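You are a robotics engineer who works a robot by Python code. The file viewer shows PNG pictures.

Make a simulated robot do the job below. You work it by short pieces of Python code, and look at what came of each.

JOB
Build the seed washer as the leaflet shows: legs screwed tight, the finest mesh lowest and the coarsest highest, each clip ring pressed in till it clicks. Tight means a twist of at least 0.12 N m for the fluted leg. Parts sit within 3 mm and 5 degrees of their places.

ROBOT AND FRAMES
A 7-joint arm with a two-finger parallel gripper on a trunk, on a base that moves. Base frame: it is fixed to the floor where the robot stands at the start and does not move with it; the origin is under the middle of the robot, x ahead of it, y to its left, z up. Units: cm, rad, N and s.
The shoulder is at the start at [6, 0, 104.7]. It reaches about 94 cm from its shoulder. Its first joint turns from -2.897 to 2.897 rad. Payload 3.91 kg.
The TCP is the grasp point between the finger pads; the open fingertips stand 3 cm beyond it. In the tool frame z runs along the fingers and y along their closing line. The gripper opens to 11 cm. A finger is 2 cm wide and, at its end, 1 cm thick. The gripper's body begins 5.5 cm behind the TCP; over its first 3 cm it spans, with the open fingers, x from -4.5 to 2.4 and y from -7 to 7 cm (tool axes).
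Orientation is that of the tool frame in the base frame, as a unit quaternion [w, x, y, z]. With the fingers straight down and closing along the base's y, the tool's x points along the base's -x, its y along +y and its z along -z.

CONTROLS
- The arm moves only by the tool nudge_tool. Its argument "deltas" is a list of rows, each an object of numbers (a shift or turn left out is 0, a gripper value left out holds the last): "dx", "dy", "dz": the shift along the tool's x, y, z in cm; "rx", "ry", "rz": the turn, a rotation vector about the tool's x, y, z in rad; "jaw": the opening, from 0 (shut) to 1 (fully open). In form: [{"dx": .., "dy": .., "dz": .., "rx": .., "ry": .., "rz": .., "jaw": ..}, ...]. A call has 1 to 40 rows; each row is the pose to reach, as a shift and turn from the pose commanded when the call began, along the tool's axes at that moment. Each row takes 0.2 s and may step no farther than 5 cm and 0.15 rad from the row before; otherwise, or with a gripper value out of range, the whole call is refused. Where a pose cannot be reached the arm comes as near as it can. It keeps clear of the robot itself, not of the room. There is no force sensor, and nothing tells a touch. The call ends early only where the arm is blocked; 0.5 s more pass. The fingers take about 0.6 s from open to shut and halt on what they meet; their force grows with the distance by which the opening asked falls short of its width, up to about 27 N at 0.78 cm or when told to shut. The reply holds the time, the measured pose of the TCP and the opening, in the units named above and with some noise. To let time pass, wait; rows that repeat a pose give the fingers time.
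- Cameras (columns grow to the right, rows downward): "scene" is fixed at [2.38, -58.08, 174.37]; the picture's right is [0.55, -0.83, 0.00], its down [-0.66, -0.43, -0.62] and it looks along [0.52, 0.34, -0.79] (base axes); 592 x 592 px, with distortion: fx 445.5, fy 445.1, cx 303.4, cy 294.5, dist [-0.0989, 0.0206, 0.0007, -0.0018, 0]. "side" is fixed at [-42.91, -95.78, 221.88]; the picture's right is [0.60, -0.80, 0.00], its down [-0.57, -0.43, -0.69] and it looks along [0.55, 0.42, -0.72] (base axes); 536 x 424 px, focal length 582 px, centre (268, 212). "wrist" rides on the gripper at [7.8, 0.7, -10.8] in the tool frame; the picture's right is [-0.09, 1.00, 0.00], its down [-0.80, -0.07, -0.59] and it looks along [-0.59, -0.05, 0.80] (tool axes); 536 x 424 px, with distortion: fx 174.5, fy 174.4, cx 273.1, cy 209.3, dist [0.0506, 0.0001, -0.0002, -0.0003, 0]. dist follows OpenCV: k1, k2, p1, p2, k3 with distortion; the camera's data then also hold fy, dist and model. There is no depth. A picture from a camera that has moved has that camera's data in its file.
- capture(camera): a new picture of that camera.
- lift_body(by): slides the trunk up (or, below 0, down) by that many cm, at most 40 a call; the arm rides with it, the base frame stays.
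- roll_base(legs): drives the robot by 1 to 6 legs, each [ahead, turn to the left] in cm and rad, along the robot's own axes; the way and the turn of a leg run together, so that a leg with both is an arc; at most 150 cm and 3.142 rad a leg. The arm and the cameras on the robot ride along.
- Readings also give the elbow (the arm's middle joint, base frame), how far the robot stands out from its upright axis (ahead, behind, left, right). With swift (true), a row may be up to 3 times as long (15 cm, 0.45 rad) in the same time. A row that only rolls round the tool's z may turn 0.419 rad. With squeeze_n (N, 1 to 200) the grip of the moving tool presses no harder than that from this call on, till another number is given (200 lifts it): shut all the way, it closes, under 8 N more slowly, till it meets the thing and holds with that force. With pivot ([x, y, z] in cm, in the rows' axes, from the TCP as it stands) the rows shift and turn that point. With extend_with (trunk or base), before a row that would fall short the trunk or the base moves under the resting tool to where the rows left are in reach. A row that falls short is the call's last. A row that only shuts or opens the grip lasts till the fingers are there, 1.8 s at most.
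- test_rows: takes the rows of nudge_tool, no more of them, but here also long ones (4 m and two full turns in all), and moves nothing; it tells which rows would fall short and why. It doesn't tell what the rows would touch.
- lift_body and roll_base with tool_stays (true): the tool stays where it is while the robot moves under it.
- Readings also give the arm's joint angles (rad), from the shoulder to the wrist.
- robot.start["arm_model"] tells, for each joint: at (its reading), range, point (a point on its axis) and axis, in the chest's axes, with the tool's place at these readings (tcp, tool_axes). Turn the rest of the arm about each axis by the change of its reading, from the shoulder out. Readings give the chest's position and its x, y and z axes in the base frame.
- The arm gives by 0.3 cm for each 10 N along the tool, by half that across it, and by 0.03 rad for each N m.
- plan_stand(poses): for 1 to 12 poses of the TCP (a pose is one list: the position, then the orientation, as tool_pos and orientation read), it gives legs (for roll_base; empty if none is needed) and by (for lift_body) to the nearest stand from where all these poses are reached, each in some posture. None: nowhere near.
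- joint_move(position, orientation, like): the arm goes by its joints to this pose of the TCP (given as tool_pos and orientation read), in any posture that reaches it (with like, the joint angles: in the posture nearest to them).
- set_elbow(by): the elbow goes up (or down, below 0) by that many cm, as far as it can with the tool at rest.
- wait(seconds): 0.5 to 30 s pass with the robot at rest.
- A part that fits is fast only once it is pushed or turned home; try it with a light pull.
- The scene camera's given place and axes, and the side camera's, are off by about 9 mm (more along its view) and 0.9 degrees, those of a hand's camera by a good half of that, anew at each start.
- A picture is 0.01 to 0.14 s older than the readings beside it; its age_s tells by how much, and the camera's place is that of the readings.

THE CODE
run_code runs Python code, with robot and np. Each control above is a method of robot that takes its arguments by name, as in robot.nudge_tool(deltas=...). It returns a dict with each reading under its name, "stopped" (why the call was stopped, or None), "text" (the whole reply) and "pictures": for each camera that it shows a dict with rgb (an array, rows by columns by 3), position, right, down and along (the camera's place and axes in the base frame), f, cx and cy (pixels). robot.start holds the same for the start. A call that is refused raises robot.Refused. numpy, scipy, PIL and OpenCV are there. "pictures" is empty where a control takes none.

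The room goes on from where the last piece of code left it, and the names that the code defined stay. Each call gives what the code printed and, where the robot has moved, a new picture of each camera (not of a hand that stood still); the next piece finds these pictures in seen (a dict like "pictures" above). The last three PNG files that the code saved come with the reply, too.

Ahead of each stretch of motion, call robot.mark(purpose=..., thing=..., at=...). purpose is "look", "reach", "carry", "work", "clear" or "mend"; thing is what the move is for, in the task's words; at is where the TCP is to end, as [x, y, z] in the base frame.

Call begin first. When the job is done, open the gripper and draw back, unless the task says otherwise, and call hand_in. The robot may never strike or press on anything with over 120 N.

Request:
begin()

```text
The code runs in /workdir/runs/start0.
t: 0.0
tool_pos: [21.11, -27.01, 105.84]
orientation: [0.0, 0.0, 1.0, 0.0]
opening: 11.01
joint angles: [0.175, -0.157, -0.812, 2.271, -0.136, 0.983, -0.904]
elbow: [1.95, -1.93, 142.55]
trunk travel left (down, up): [-49.2, 11.8]
robot x, y, heading: [0.22, 0.01, -0.001]
stands out: [26.8, 25.0, 25.8, 33.9]
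chest position: [0.02, 0.06, 104.8]
chest axes: [[1.0, 0.0, 0.0], [0.0, 1.0, 0.0], [0.0, 0.0, 1.0]]
at 0 s; pictures: scene, wrist, side
```

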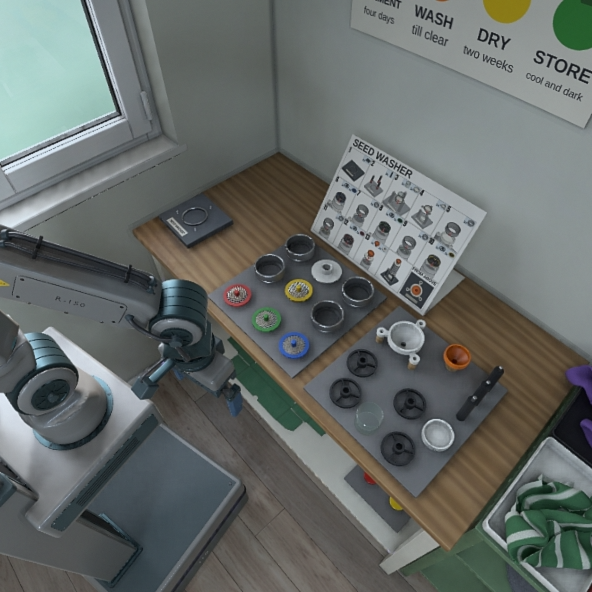

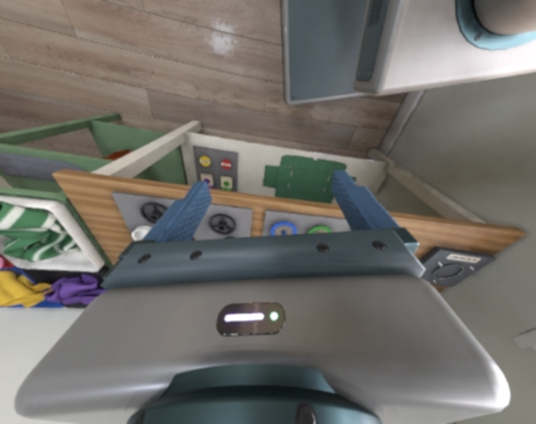

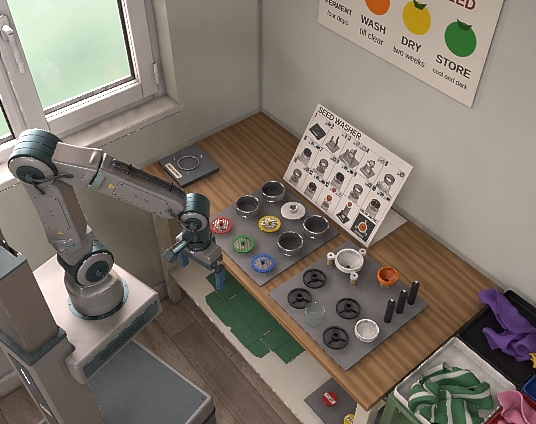

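```python
import cv2, os
from PIL import Image
print(robot.start.keys())
print(robot.start['arm_model'])
for k,v in robot.start['pictures'].items():
    print(k,{a:(b if a!='rgb' else b.shape) for a,b in v.items()})
def crop(p,box,s,name):
    im=Image.fromarray(p['rgb'] if isinstance(p,dict) else p).crop(box)
    im=im.resize((int(im.width*s),int(im.height*s)),Image.LANCZOS); im.save(name); return im
P=robot.start['pictures']
crop(P['scene'],(300,125,500,325),5,'a.png')
crop(P['scene'],(200,220,520,500),3.5,'b.png')
crop(P['side'],(200,90,440,380),4,'c.png')
print(os.listdir('.'))
```

```text
dict_keys(['stopped', 'text', 't', 'tool_pos', 'orientation', 'opening', 'joint angles', 'elbow', 'trunk travel left (down, up)', 'robot x, y, heading', 'stands out', 'chest position', 'chest axes', 'pictures', 'arm_model'])
{'at': [0.17488, -0.15708, -0.81088, 2.27155, -0.13683, 0.98314, -0.90338], 'range': [[-2.86234, 2.86234], [-1.46608, 2.05949], [-2.56563, 2.56563], [0.03491, 2.56563], [-2.86234, 2.86234], [-2.00713, 2.00713], [-3.00197, 3.00197]], 'point': [[6.0, 0.0, -15.99], [6.0, 0.0, 0.01], [4.25, 0.31, 11.27], [2.2, -2.11, 37.95], [8.85, -11.38, 34.85], [21.11, -26.94, 21.66], [21.11, -26.94, 14.66]], 'axis': [[0.0, 0.0, -1.0], [0.1741, 0.9847, 0.0], [-0.1541, 0.0272, 0.9877], [0.825, 0.5537, 0.1134], [0.515, -0.6537, -0.5544], [0.7855, 0.6189, 0.0], [-0.0001, 0.0, -1.0]], 'slides': [False, False, False, False, False, False, False], 'tcp': [21.11, -26.94, 1.16], 'tool_axes': [[-1.0, 0.0001, 0.0001], [0.0001, 1.0, 0.0], [-0.0001, 0.0, -1.0]]}
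scene {'position': array([  2.38, -58.08, 174.37]), 'right': array([ 0.5511, -0.8345,  0.    ]), 'down': array([-0.6563, -0.4334, -0.6176]), 'along': array([ 0.5154,  0.3403, -0.7865]), 'f': 445.5, 'cx': 303.4, 'cy': 294.5, 'fy': 445.1, 'dist': array([-0.0989,  0.0206,  0.0007, -0.0018,  0.    ]), 'model': 'radial', 'age_s': 0.12, 'rgb': (592, 592, 3)}
wrist {'position': array([ 13.39, -26.11, 116.62]), 'right': array([0.0888, 0.996 , 0.0011]), 'down': array([ 0.8012, -0.0722,  0.594 ]), 'along': array([ 0.5918, -0.0519, -0.8044]), 'f': 174.5, 'cx': 273.1, 'cy': 209.3, 'fy': 174.4, 'dist': array([ 0.0506,  0.0001, -0.0002, -0.0003,  0.    ]), 'model': 'radial', 'age_s': 0.029, 'rgb': (424, 536, 3)}
side {'position': array([-42.91, -95.78, 221.88]), 'right': array([ 0.6016, -0.7988,  0.    ]), 'down': array([-0.5748, -0.433 , -0.6943]), 'along': array([ 0.5546,  0.4177, -0.7197]), 'f': 582.5, 'cx': 268.0, 'cy': 212.0, 'age_s': 0.122, 'rgb': (424, 536, 3)}
['now.json', '.link', '.new', 'a.png', '.mark', 'c.png', '.shown', 'printed.txt', 'pics', 'b.png']
at 0 s; pictures: a.png, b.png, c.png
```

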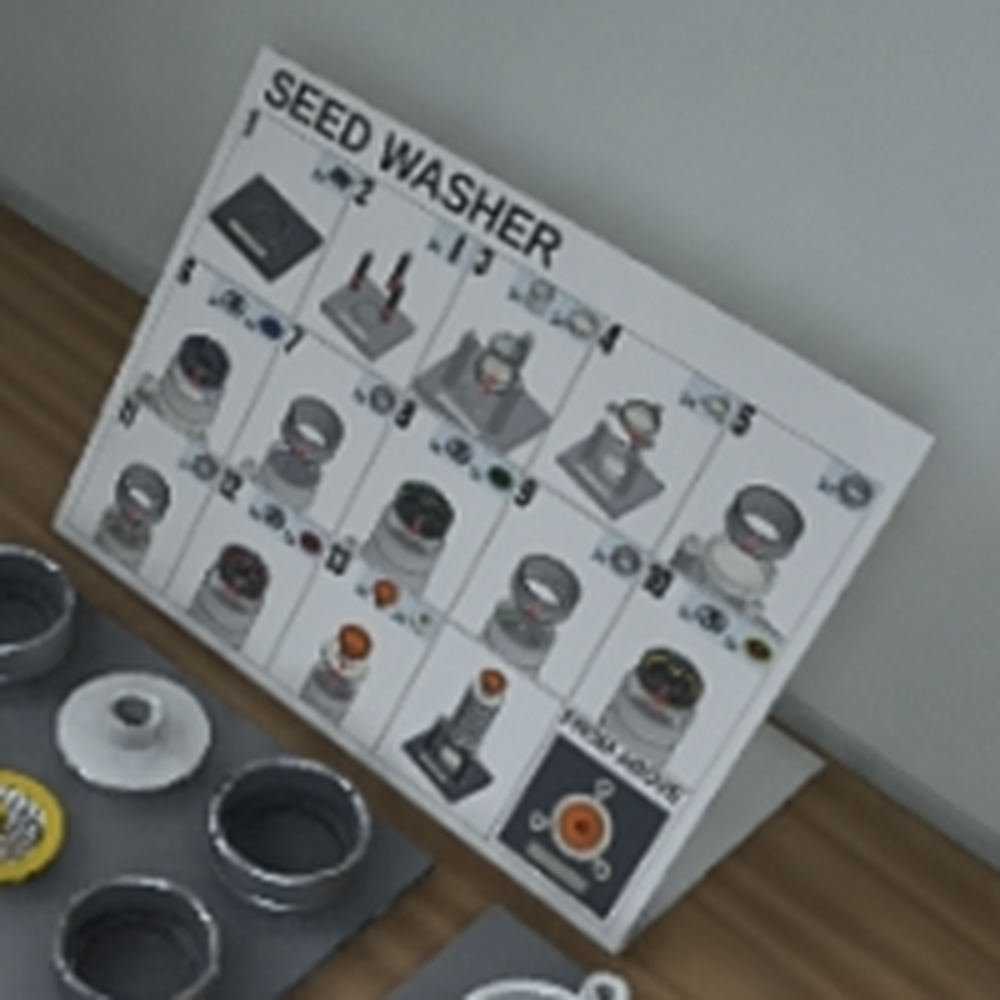

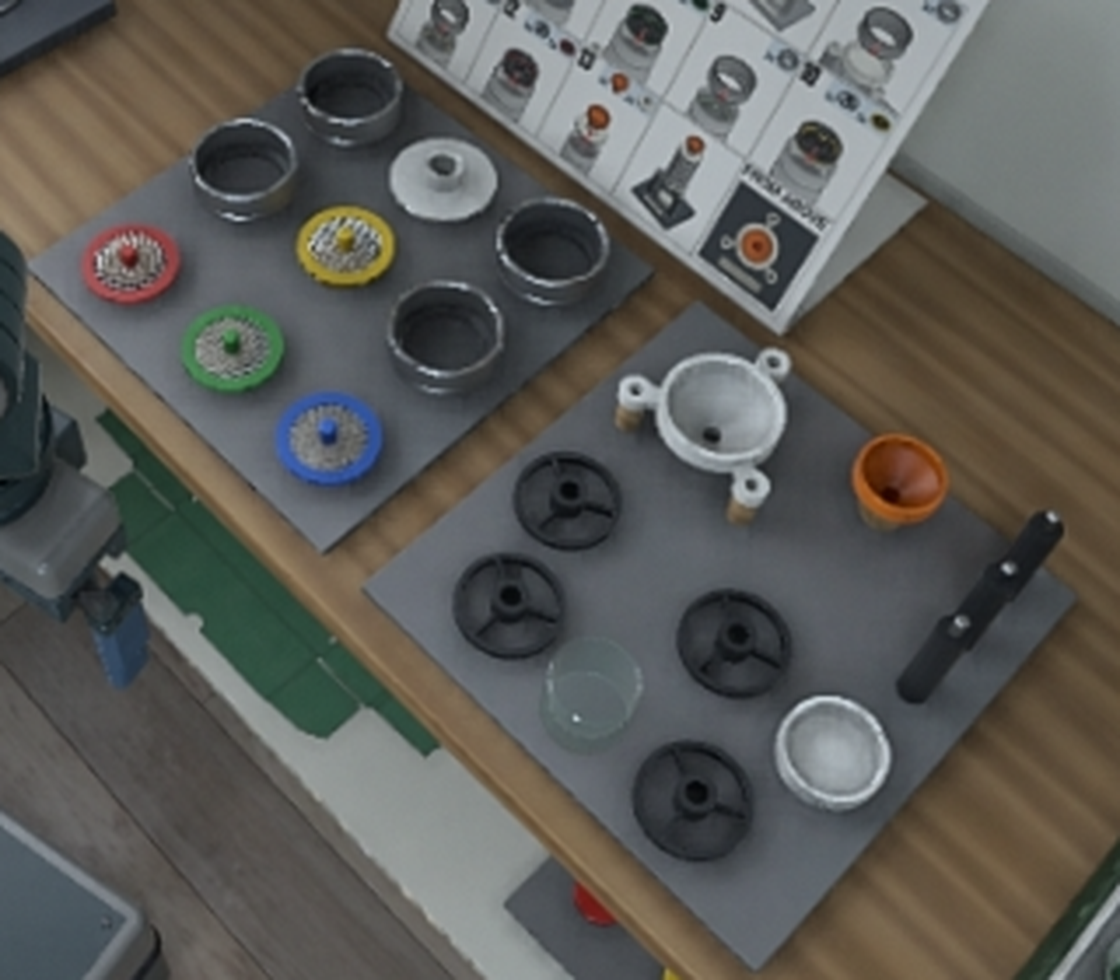

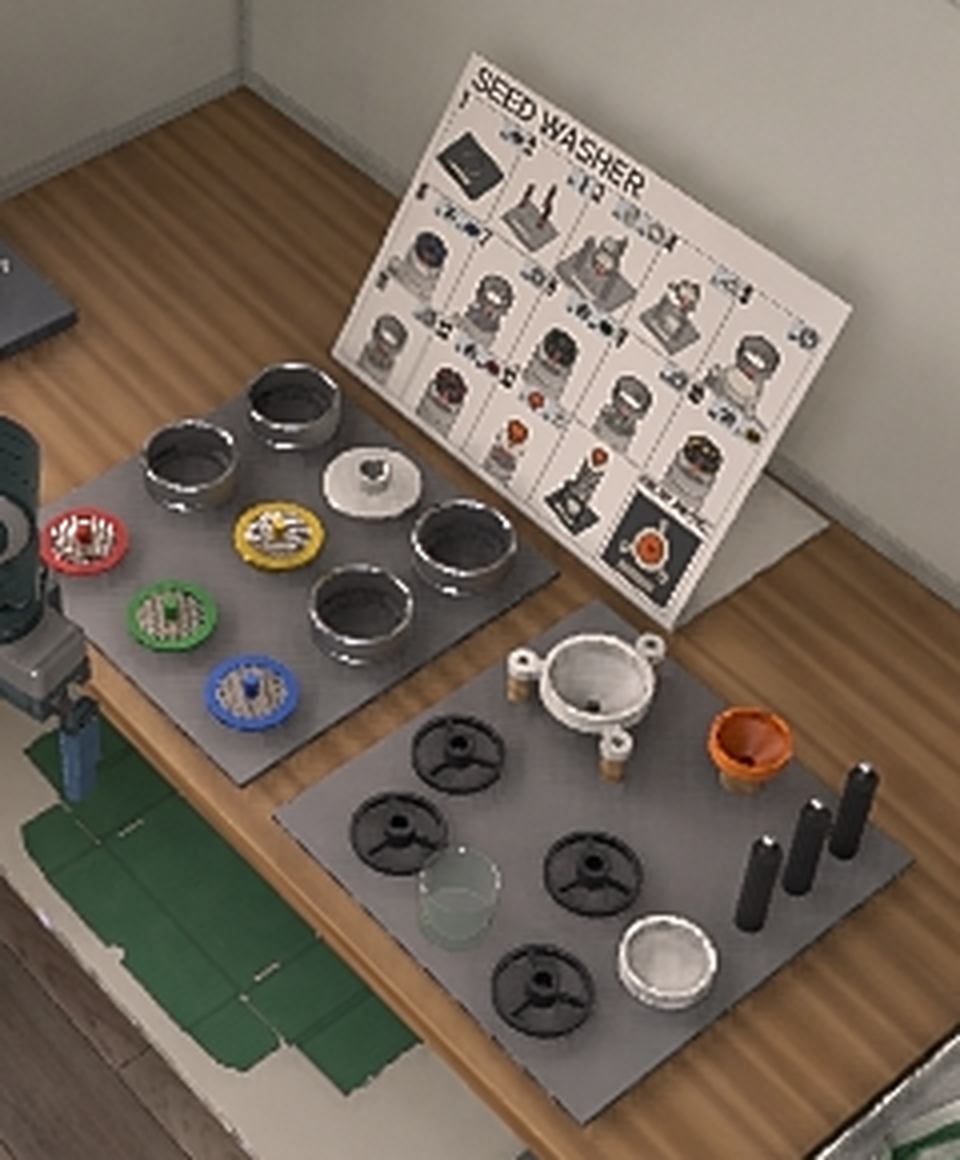

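```python
def cap(cam,n=1):
    ims=[]
    for i in range(n):
        r=robot.capture(camera=cam); p=r['pictures'][cam]; ims.append(p['rgb'].astype(np.float32))
    p=dict(p); p['f32']=np.mean(ims,0); p['rgb']=np.clip(p['f32']+.5,0,255).astype(np.uint8); p['r']=r
    return p
S0=cap('scene',12); D0=cap('side',12)
print(S0['r']['text'])
def rect(p,q,W,H,name):
    M=cv2.getPerspectiveTransform(np.float32(q),np.float32([[0,0],[W,0],[W,H],[0,H]]))
    im=cv2.warpPerspective(p['rgb'],M,(W,H),flags=cv2.INTER_LANCZOS4); Image.fromarray(im).save(name)
rect(S0,[(352.3,133.5),(486.7,212),(422.7,314.7),(310.2,229.3)],1400,1000,'a.png')
crop(S0,(150,180,250,260),10,'b.png')
crop(D0,(145,130,235,200),10,'c.png')
```

```text
taken
at 0 s; pictures: a.png, b.png, c.png
```

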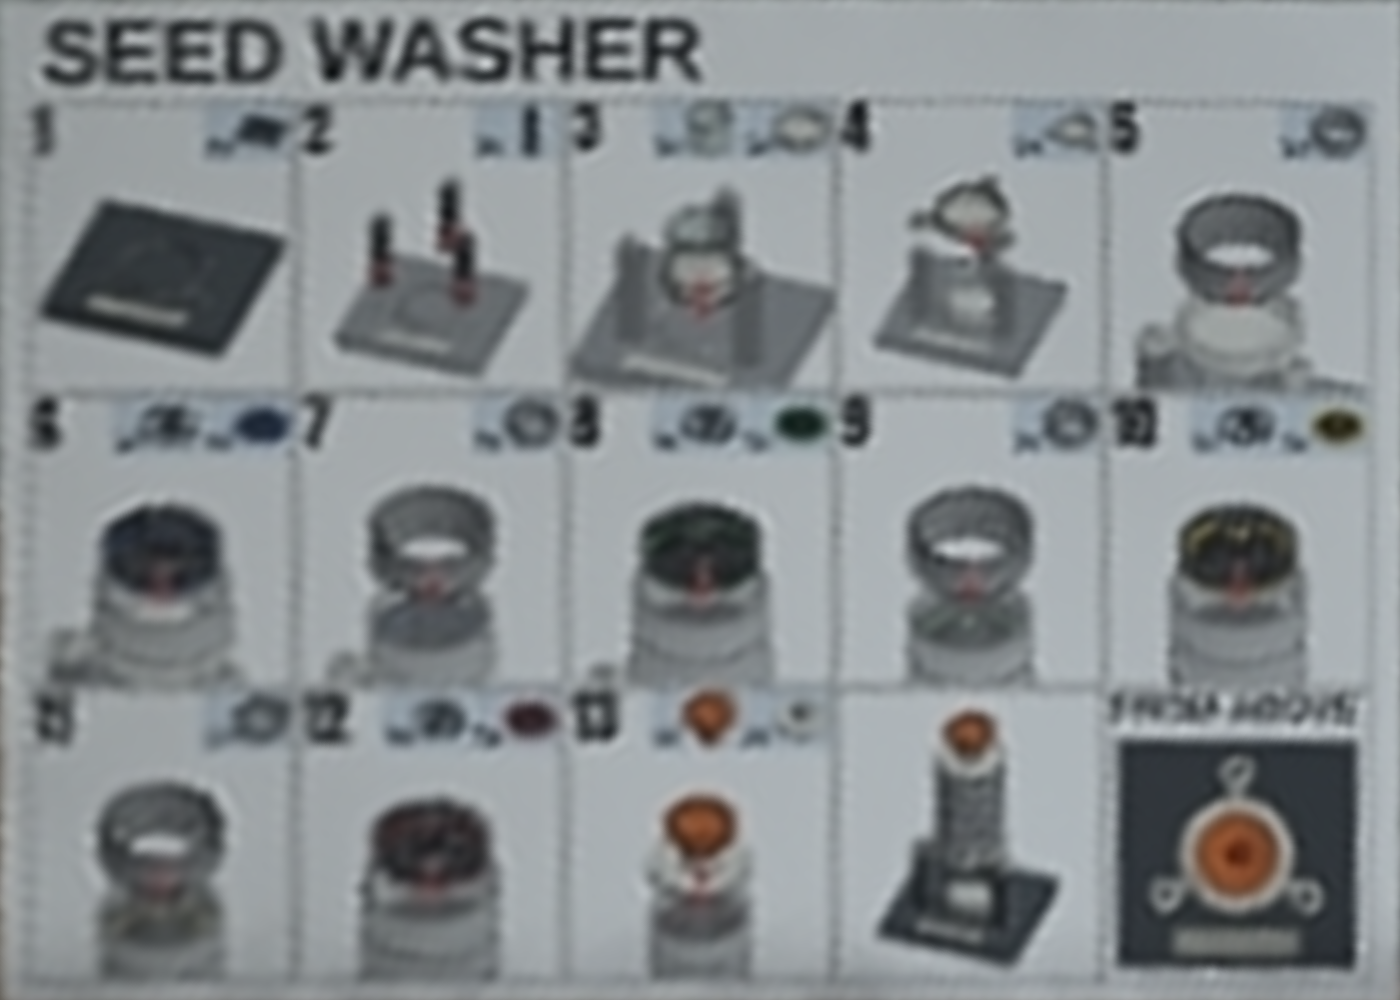

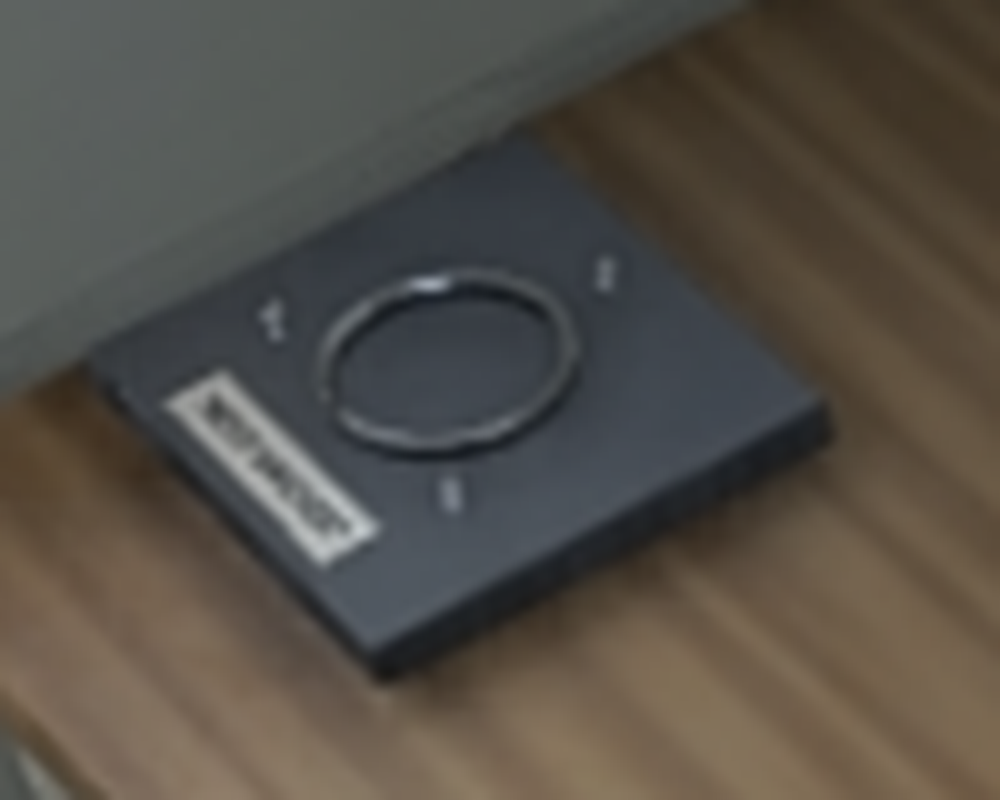

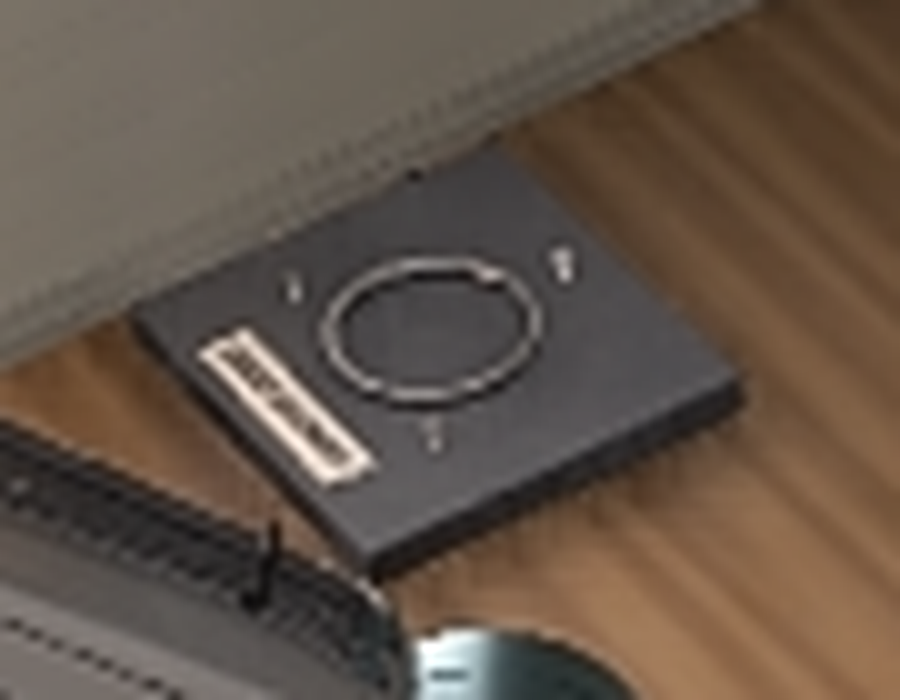

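```python
from scipy.spatial.transform import Rotation as Rot
from scipy.optimize import least_squares
np.set_printoptions(precision=3,suppress=True,linewidth=160)
def camR(p):
    M=np.array([p['right'],p['down'],p['along']]); U,_,V=np.linalg.svd(M); return U@V
def Kd(p):
    return np.array([[p['f'],0,p['cx']],[0,p.get('fy',p['f']),p['cy']],[0,0,1.]]),np.array(p.get('dist',np.zeros(5)),float)
def proj(p,X):
    X=np.atleast_2d(np.array(X,float)); c=(X-p['position'])@camR(p).T
    K,d=Kd(p); x=c[:,0]/c[:,2]; y=c[:,1]/c[:,2]; r2=x*x+y*y
    k=1+d[0]*r2+d[1]*r2*r2+d[4]*r2**3
    xd=x*k+2*d[2]*x*y+d[3]*(r2+2*x*x); yd=y*k+d[2]*(r2+2*y*y)+2*d[3]*x*y
    return np.c_[K[0,0]*xd+K[0,2],K[1,1]*yd+K[1,2]]
def ray(p,uv):
    K,d=Kd(p); uv=np.array(uv,float).reshape(-1,1,2)
    n=cv2.undistortPointsIter(uv,K,d,None,None,(3,50,1e-9)).reshape(-1,2)
    v=np.c_[n,np.ones(len(n))]@camR(p); return v/np.linalg.norm(v,axis=1)[:,None]
def onz(p,uv,z):
    v=ray(p,uv); t=(z-p['position'][2])/v[:,2]; return p['position']+v*t[:,None]
def tri(obs):
    A=np.zeros((3,3));b=np.zeros(3)
    for p,uv in obs:
        v=ray(p,uv)[0]; M=np.eye(3)-np.outer(v,v); A+=M;b+=M@p['position']
    X=np.linalg.solve(A,b); return X,[ (proj(p,X)[0]-uv).round(1) for p,uv in obs]
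sb=lambda x,y:(200+x/3.5-.5,220+y/3.5-.5)
dc=lambda x,y:(200+x/4-.5,90+y/4-.5)
pts={'m1a':(sb(325,551),dc(243,786)),'m1b':(sb(654,271),dc(560,574)),'m2a':(sb(364,591),dc(273,817)),'m2b':(sb(755,969),dc(583,1125)),'m2c':(sb(1076,598),dc(915,861)),'m2d':(sb(697,302),dc(598,599)),
'leg1':(sb(960,623),dc(768,841)),'leg2':(sb(1008,568),dc(816,804)),'leg3':(sb(1052,517),dc(865,768)),
'blue':(sb(328,426),dc(251,677)),'green':(sb(231,337),dc(171,603)),'red':(sb(129,251),dc(84,528)),'yellow':(sb(345,235),dc(278,524)),
'lfTL':((352.3,133.5),dc(474,53)),'lfTR':((486.7,212),dc(853,306)),'lfBR':((422.7,314.7),dc(671,629)),'lfBL':((310.2,229.3),dc(332,355)),
'plateFR':((150+37.5-.5,180+65.5-.5),(145+37-.5,130+55.5-.5)),'plateBR':((150+82.5-.5,180+39.8-.5),(145+74-.5,130+37.5-.5)),'plateFL':((150+8.5-.5,180+35.5-.5),(145+13-.5,130+31-.5)),
'stud1':((150+45-.5,180+49.5-.5),(145+43.3-.5,130+43.5-.5)),'stud2':((150+60.5-.5,180+27.5-.5),(145+56.3-.5,130+26.5-.5)),'stud3':((150+27.2-.5,180+32-.5),(145+29.3-.5,130+28.8-.5)),
'corner':((279,152),dc(245,87)),
'ear1':(sb(636,388),dc(521,661)),'ear2':(sb(773,361),dc(651,643)),'ear3':(sb(751,486),dc(616,741)),
'clip1':(sb(569,489),dc(461,743)),'clip2':(sb(511,594),dc(398,822)),'clip3':(sb(737,634),dc(593,863)),'clip4':(sb(697,792),dc(544,980)),'lid':(sb(443,163),dc(374,467)),
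'funnel':(sb(900,474),dc(751,740)),'dish':(sb(833,748),dc(667,956)),'glass':(sb(595,676),dc(461,878))}
for k,(a,b) in pts.items(): print(k,*tri([(S0,np.array(a)),(D0,np.array(b))]))
```

```text
m1a [ 46.644 -25.287  69.206] [array([-0.3,  0.1]), array([ 0.2, -0. ])]
m1b [ 80.945 -34.415  71.753] [array([-2.2,  2.9]), array([ 1.9, -2.4])]
m2a [ 44.624 -29.998  71.133] [array([-0.8,  0.2]), array([ 0.6, -0.1])]
m2b [ 34.241 -64.888  75.928] [array([-2.,  1.]), array([ 1.5, -0.7])]
m2c [ 67.651 -73.381  77.19 ] [array([-2.2,  2.6]), array([ 1.8, -2.1])]
m2d [ 79.162 -39.1    73.107] [array([-1.9,  2.5]), array([ 1.7, -2.1])]
leg1 [ 55.115 -66.052  87.523] [array([-2.6,  2.7]), array([ 2., -2.])]
leg2 [ 59.858 -67.275  87.948] [array([-2.7,  3.3]), array([ 2.1, -2.5])]
leg3 [ 64.856 -68.525  87.947] [array([-2.5,  3.4]), array([ 2. , -2.6])]
blue [ 54.793 -19.98   71.299] [array([-0.5,  0.1]), array([ 0.4, -0.1])]
green [60.404 -6.383 66.161] [array([ 0.4, -0. ]), array([-0.3, -0. ])]
red [64.333  7.726 63.756] [array([1.6, 0.6]), array([-1.4, -0.6])]
yellow [78.142 -5.535 60.926] [array([-1.1,  0.4]), array([ 0.9, -0.3])]
lfTL [ 83.697 -18.585 118.055] [array([3.2, 3.9]), array([-2.3, -2.9])]
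lfTR [ 87.526 -51.489 107.629] [array([-0.4,  5.2]), array([ 0.3, -3.9])]
lfBR [ 78.354 -46.436  75.212] [array([-2. ,  2.9]), array([ 1.8, -2.4])]
lfBL [102.872   5.855  59.611] [array([-1.3,  3.4]), array([ 1.3, -3. ])]
plateFR [62.269 23.622 76.214] [array([1.8, 3.7]), array([-1.3, -3.1])]
plateBR [80.572 21.41  73.537] [array([1.1, 4.2]), array([-0.7, -3.7])]
plateFL [60.063 31.145 86.041] [array([0.4, 5. ]), array([-0. , -4.1])]
stud1 [66.047 23.251 79.848] [array([1.3, 4.4]), array([-0.8, -3.7])]
stud2 [66.084 14.991 92.287] [array([-0.3,  5.2]), array([ 0.5, -4.1])]
stud3 [61.695 24.115 89.554] [array([0.2, 5.1]), array([ 0.1, -4.1])]
corner [ 64.183 -11.974 122.467] [array([2.3, 0.5]), array([-1.6, -0.4])]
ear1 [ 66.041 -39.492  77.58 ] [array([-2.5,  2.4]), array([ 2.1, -1.8])]
ear2 [ 72.314 -47.458  79.701] [array([-2.1,  2.7]), array([ 1.7, -2.1])]
ear3 [ 61.885 -50.495  79.766] [array([-2.2,  2.1]), array([ 1.8, -1.6])]
clip1 [ 58.687 -38.636  73.22 ] [array([-1.7,  1.1]), array([ 1.4, -0.8])]
clip2 [ 48.512 -39.5    74.314] [array([-1.8,  0.8]), array([ 1.4, -0.6])]
clip3 [ 52.697 -54.348  77.182] [array([-2.2,  1.6]), array([ 1.8, -1.2])]
clip4 [ 41.525 -56.952  77.501] [array([-1.9,  1.1]), array([ 1.5, -0.8])]
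lid [87.828 -9.969 64.086] [array([-1.7,  1.8]), array([ 1.5, -1.5])]
funnel [ 67.241 -59.058  81.317] [array([-2.3,  2.9]), array([ 1.9, -2.2])]
dish [ 48.45  -63.073  78.   ] [array([-2.3,  1.7]), array([ 1.8, -1.2])]
glass [ 44.133 -47.933  79.266] [array([-1.9,  0.9]), array([ 1.5, -0.7])]
at 0 s; pictures: none, as the robot has not moved
```

```python
W0=cap('wrist',10)
crop(W0,(40,140,300,300),5,'a.png')
crop(W0,(260,140,536,310),5,'b.png')
crop(S0,(110,130,592,592),2.4,'c.png')
```

```text
at 0 s; pictures: a.png, b.png, c.png
```

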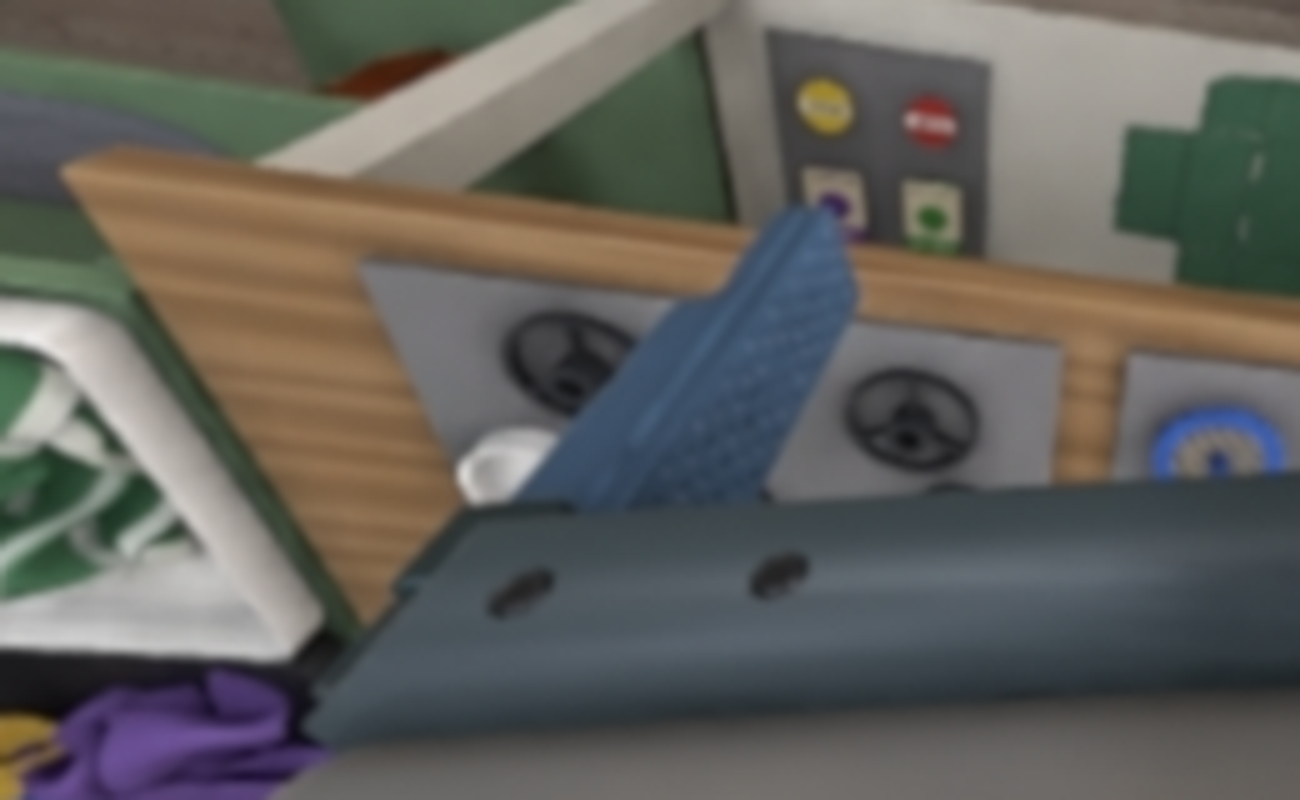

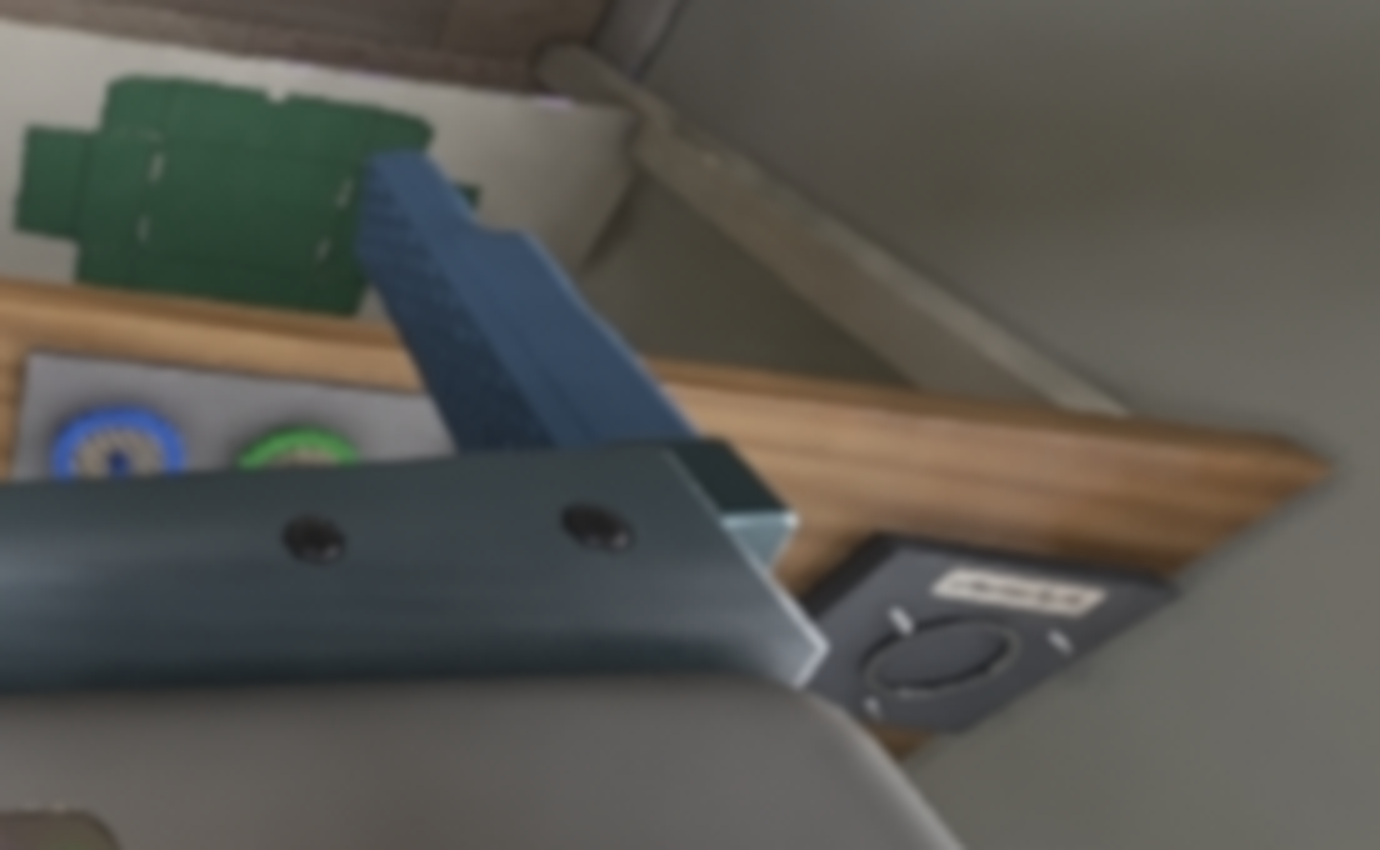

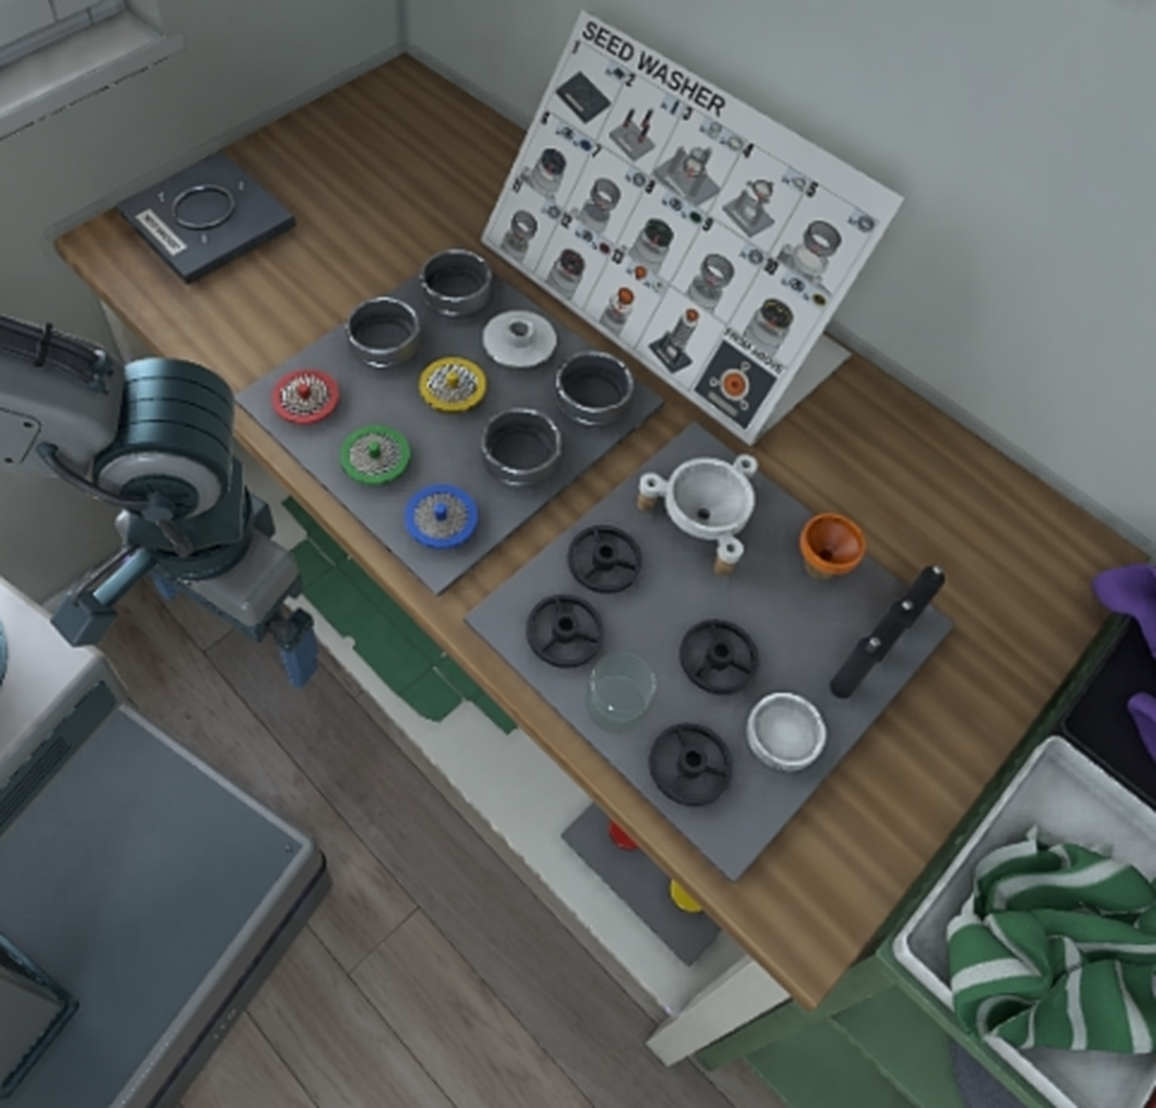

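```python
wa=lambda x,y:np.array((40+x/5-.5,140+y/5-.5))
wb=lambda x,y:np.array((260+x/5-.5,140+y/5-.5))
sc=lambda x,y:np.array((110+x/2.4-.5,130+y/2.4-.5))
wp={'m2b':wa(358,260),'m2a':wa(1062,345),'m1a':wa(1128,352),'clip2':wa(908,438),'clip4':wa(568,388),'blue':wa(1218,466),'plateFR':wb(893,543),'plateFL':wb(1178,592),'stud1':wb(902,620),'stud3':wb(1060,641),'stud2':wb(872,708)}
for k,w in wp.items():
    print(k,*tri([(S0,np.array(pts[k][0])),(W0,w)]),'|',*tri([(D0,np.array(pts[k][1])),(W0,w)]))
print('tableFR',*tri([(S0,sc(815,1003)),(W0,wa(65,175))]))
print('tableFL',*tri([(S0,sc(56,242)),(W0,wb(1335,468))]))
```

```text
m2b [ 32.244 -64.911  80.804] [array([-1.3,  3.8]), array([1.9, 3.2])] | [ 31.694 -65.544  80.075] [array([ 0.1, -0.2]), array([-0.1, -0.3])]
m2a [ 39.839 -33.361  81.023] [array([-0.1,  4.1]), array([2., 3.])] | [ 39.228 -33.863  80.348] [array([ 0.1, -0.3]), array([-0.1, -0.3])]
m1a [ 40.546 -29.881  81.349] [array([0.2, 5. ]), array([2.6, 3.6])] | [ 39.9   -30.499  80.602] [array([-0.,  0.]), array([0., 0.])]
clip2 [ 43.922 -41.904  82.878] [array([-0.1,  4.8]), array([2.3, 3.4])] | [ 43.066 -42.38   82.451] [array([ 0., -0.]), array([-0., -0.])]
clip4 [ 38.912 -57.507  82.876] [array([-0.8,  4.1]), array([1.8, 3. ])] | [ 38.333 -58.019  82.272] [array([ 0.1, -0.2]), array([-0. , -0.2])]
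blue [ 48.102 -25.389  82.417] [array([1.5, 5.7]), array([3.7, 3.7])] | [ 46.586 -26.134  83.048] [array([-0.1,  1.5]), array([0.8, 1.5])]
plateFR [62.914 23.851 76.868] [array([2.2, 0.6]), array([ 3.1, -0.2])] | [58.206 18.441 80.629] [array([0.3, 0. ]), array([ 0.5, -0.1])]
plateFL [67.257 40.691 77.915] [array([1.6, 0.1]), array([ 2.5, -0.3])] | [61.608 33.231 81.983] [array([ 0.4, -0.1]), array([ 0.6, -0.3])]
stud1 [67.897 24.767 79.151] [array([2.1, 0.6]), array([2.8, 0. ])] | [62.557 19.164 82.78 ] [array([0.2, 0. ]), array([ 0.4, -0.1])]
stud3 [71.287 35.815 78.641] [array([1.9, 0.4]), array([ 2.8, -0.1])] | [65.703 29.106 82.331] [array([0., 0.]), array([ 0., -0.])]
stud2 [78.265 27.285 79.233] [array([2.3, 0.9]), array([3.1, 0.3])] | [72.572 21.902 82.405] [array([0.3, 0.1]), array([ 0.5, -0. ])]
tableFR [ 27.535 -74.661  80.026] [array([-1.2,  3. ]), array([1.9, 2.8])]
tableFL [58.717 44.887 75.844] [array([ 0.3, -0. ]), array([ 0.6, -0.2])]
at 0 s; pictures: none, as the robot has not moved
```

```python
def adj(p,x):
    q=dict(p); R=Rot.from_rotvec(x[3:]).as_matrix(); q['position']=p['position']+x[:3]
    for k in('right','down','along'): q[k]=R@p[k]
    return q
obs={k:[(0,np.array(a)),(1,np.array(b))] for k,(a,b) in pts.items()}
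for k,w in wp.items(): obs[k].append((2,w))
obs['tFR']=[(0,sc(815,1003)),(2,wa(65,175))]; obs['tFL']=[(0,sc(56,242)),(2,wb(1335,468))]
names=list(obs); flat=['m1a','m1b','m2a','m2b','m2c','m2d','lfBR','lfBL','corner','tFR','tFL']
X0=np.array([onz(S0,obs[k][0][1],81)[0] for k in names])
cams=[S0,D0,W0]
def res(v):
    cs=[adj(cams[i],v[6*i:6*i+6]) for i in range(3)]; zt=v[18]; X=v[19:].reshape(-1,3); r=[]
    for i,s in enumerate([1,1,.55]): r+=list(v[6*i:6*i+3]/(.6*s))+list(v[6*i+3:6*i+6]/(.01*s))
    for k,x in zip(names,X):
        for c,uv in obs[k]: r+=list((proj(cs[c],x)[0]-uv)/.5)
        if k in flat: r.append((x[2]-zt-(.2 if k[0]=='m' else 0))/.15)
    return np.array(r)
sol=least_squares(res,np.r_[np.zeros(18),80,X0.ravel()],loss='soft_l1')
v=sol.x; print(v[:18].reshape(3,6),v[18],sol.cost)
X=dict(zip(names,v[19:].reshape(-1,3)))
for k in names: print(k,X[k])
S1=adj(S0,v[:6]); D1=adj(D0,v[6:12]); dS=v[:6].copy(); dD=v[6:12].copy()
def top(p,z,x0,x1,y0,y1,s,name=None):
    xs=np.arange(x1,x0,-1/s); ys=np.arange(y1,y0,-1/s); Yg,Xg=np.meshgrid(ys,xs)
    uv=proj(p,np.c_[Xg.ravel(),Yg.ravel(),np.full(Xg.size,z)]).reshape(*Xg.shape,2).astype(np.float32)
    im=cv2.remap(p['rgb'],uv[...,0],uv[...,1],cv2.INTER_CUBIC)
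    if name: Image.fromarray(im).save(name)
    return im
top(S1,v[18],20,110,-90,50,9,'a.png');
```

```text
[[-0.089 -0.278 -1.377 -0.011  0.007 -0.001]
 [ 0.121 -0.224  0.13  -0.003 -0.002  0.002]
 [-0.009  0.154  0.139 -0.009 -0.001 -0.002]] 79.95280776685343 17.18736348241079
m1a [ 40.444 -30.788  80.151]
m1b [ 73.227 -38.293  80.142]
m2a [ 39.581 -34.342  80.112]
m2b [ 31.905 -66.128  80.244]
m2c [ 64.743 -74.254  80.155]
m2d [ 72.547 -42.263  80.149]
leg1 [ 52.368 -67.096  90.604]
leg2 [ 57.174 -68.265  90.705]
leg3 [ 62.214 -69.465  90.39 ]
blue [ 47.178 -26.458  82.827]
green [ 49.087 -17.018  83.609]
red [51.042 -6.399 83.711]
yellow [ 61.215 -18.441  83.316]
lfTL [ 97.021 -11.904 106.604]
lfTR [ 87.583 -52.154 106.452]
lfBR [ 73.544 -48.635  79.966]
lfBL [83.404 -7.86  79.951]
plateFR [58.095 17.815 80.634]
plateBR [74.745 15.012 79.002]
plateFL [62.004 33.137 81.469]
stud1 [62.89  18.942 82.436]
stud2 [73.015 21.781 81.967]
stud3 [65.958 28.929 81.962]
corner [110.224  22.579  79.952]
ear1 [ 60.002 -42.758  84.914]
ear2 [ 67.386 -49.673  84.818]
ear3 [ 57.371 -52.581  85.173]
clip1 [ 52.666 -42.184  81.635]
clip2 [ 43.572 -42.865  82.224]
clip3 [ 48.877 -56.195  82.505]
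clip4 [ 38.57  -58.586  82.367]
lid [ 72.078 -20.302  82.225]
funnel [ 63.589 -60.482  85.117]
dish [ 45.459 -64.363  82.267]
glass [ 40.358 -50.28   85.296]
tFR [ 27.078 -75.755  79.867]
tFL [53.861 36.545 79.993]
at 0 s; pictures: a.png
```

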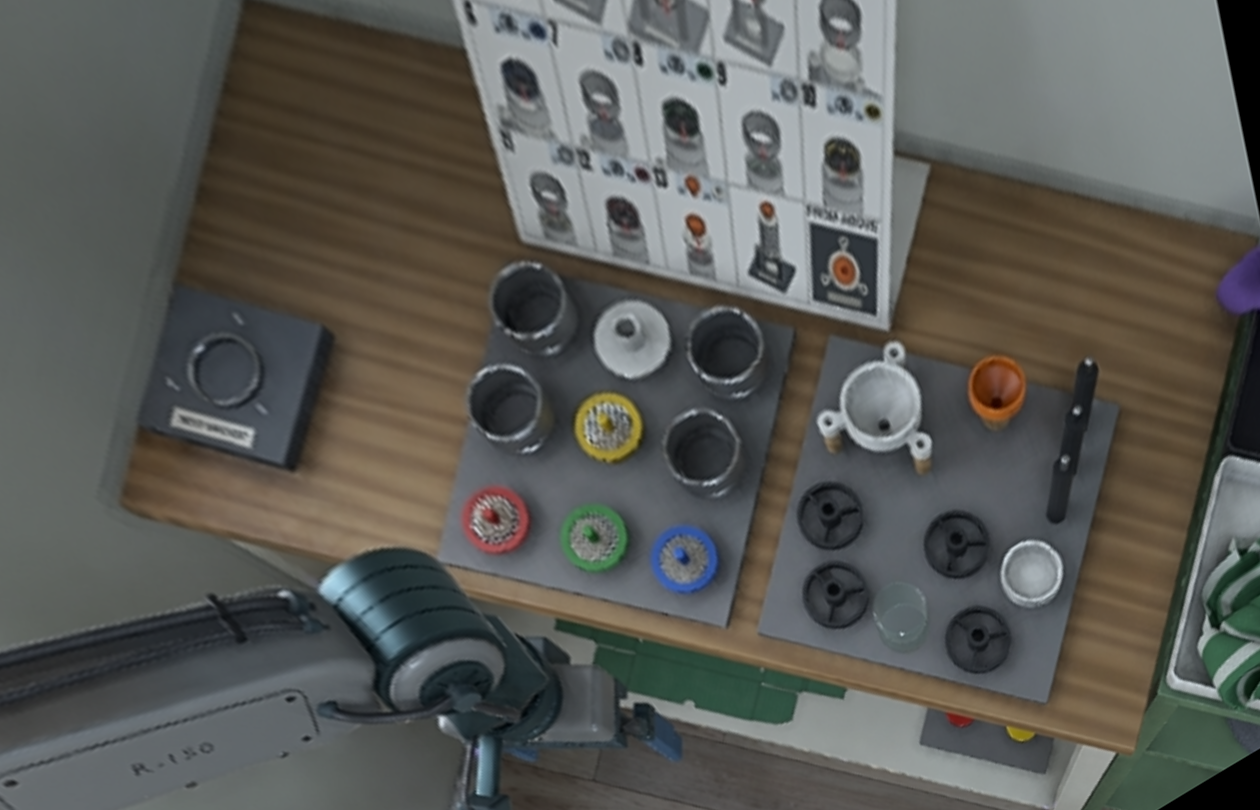

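```python
def gam(p,g=.6):
    a=p['f32'] if 'f32' in p else p['rgb'].astype(float)
    return np.clip(255*(a/255)**g,0,255).astype(np.uint8)
crop(gam(W0),(340,60,536,260),6,'a.png')
crop(gam(S0),(0,0,300,400),3,'b.png')
crop(gam(D0),(0,0,300,424),3,'c.png')
```

```text
at 0 s; pictures: a.png, b.png, c.png
```

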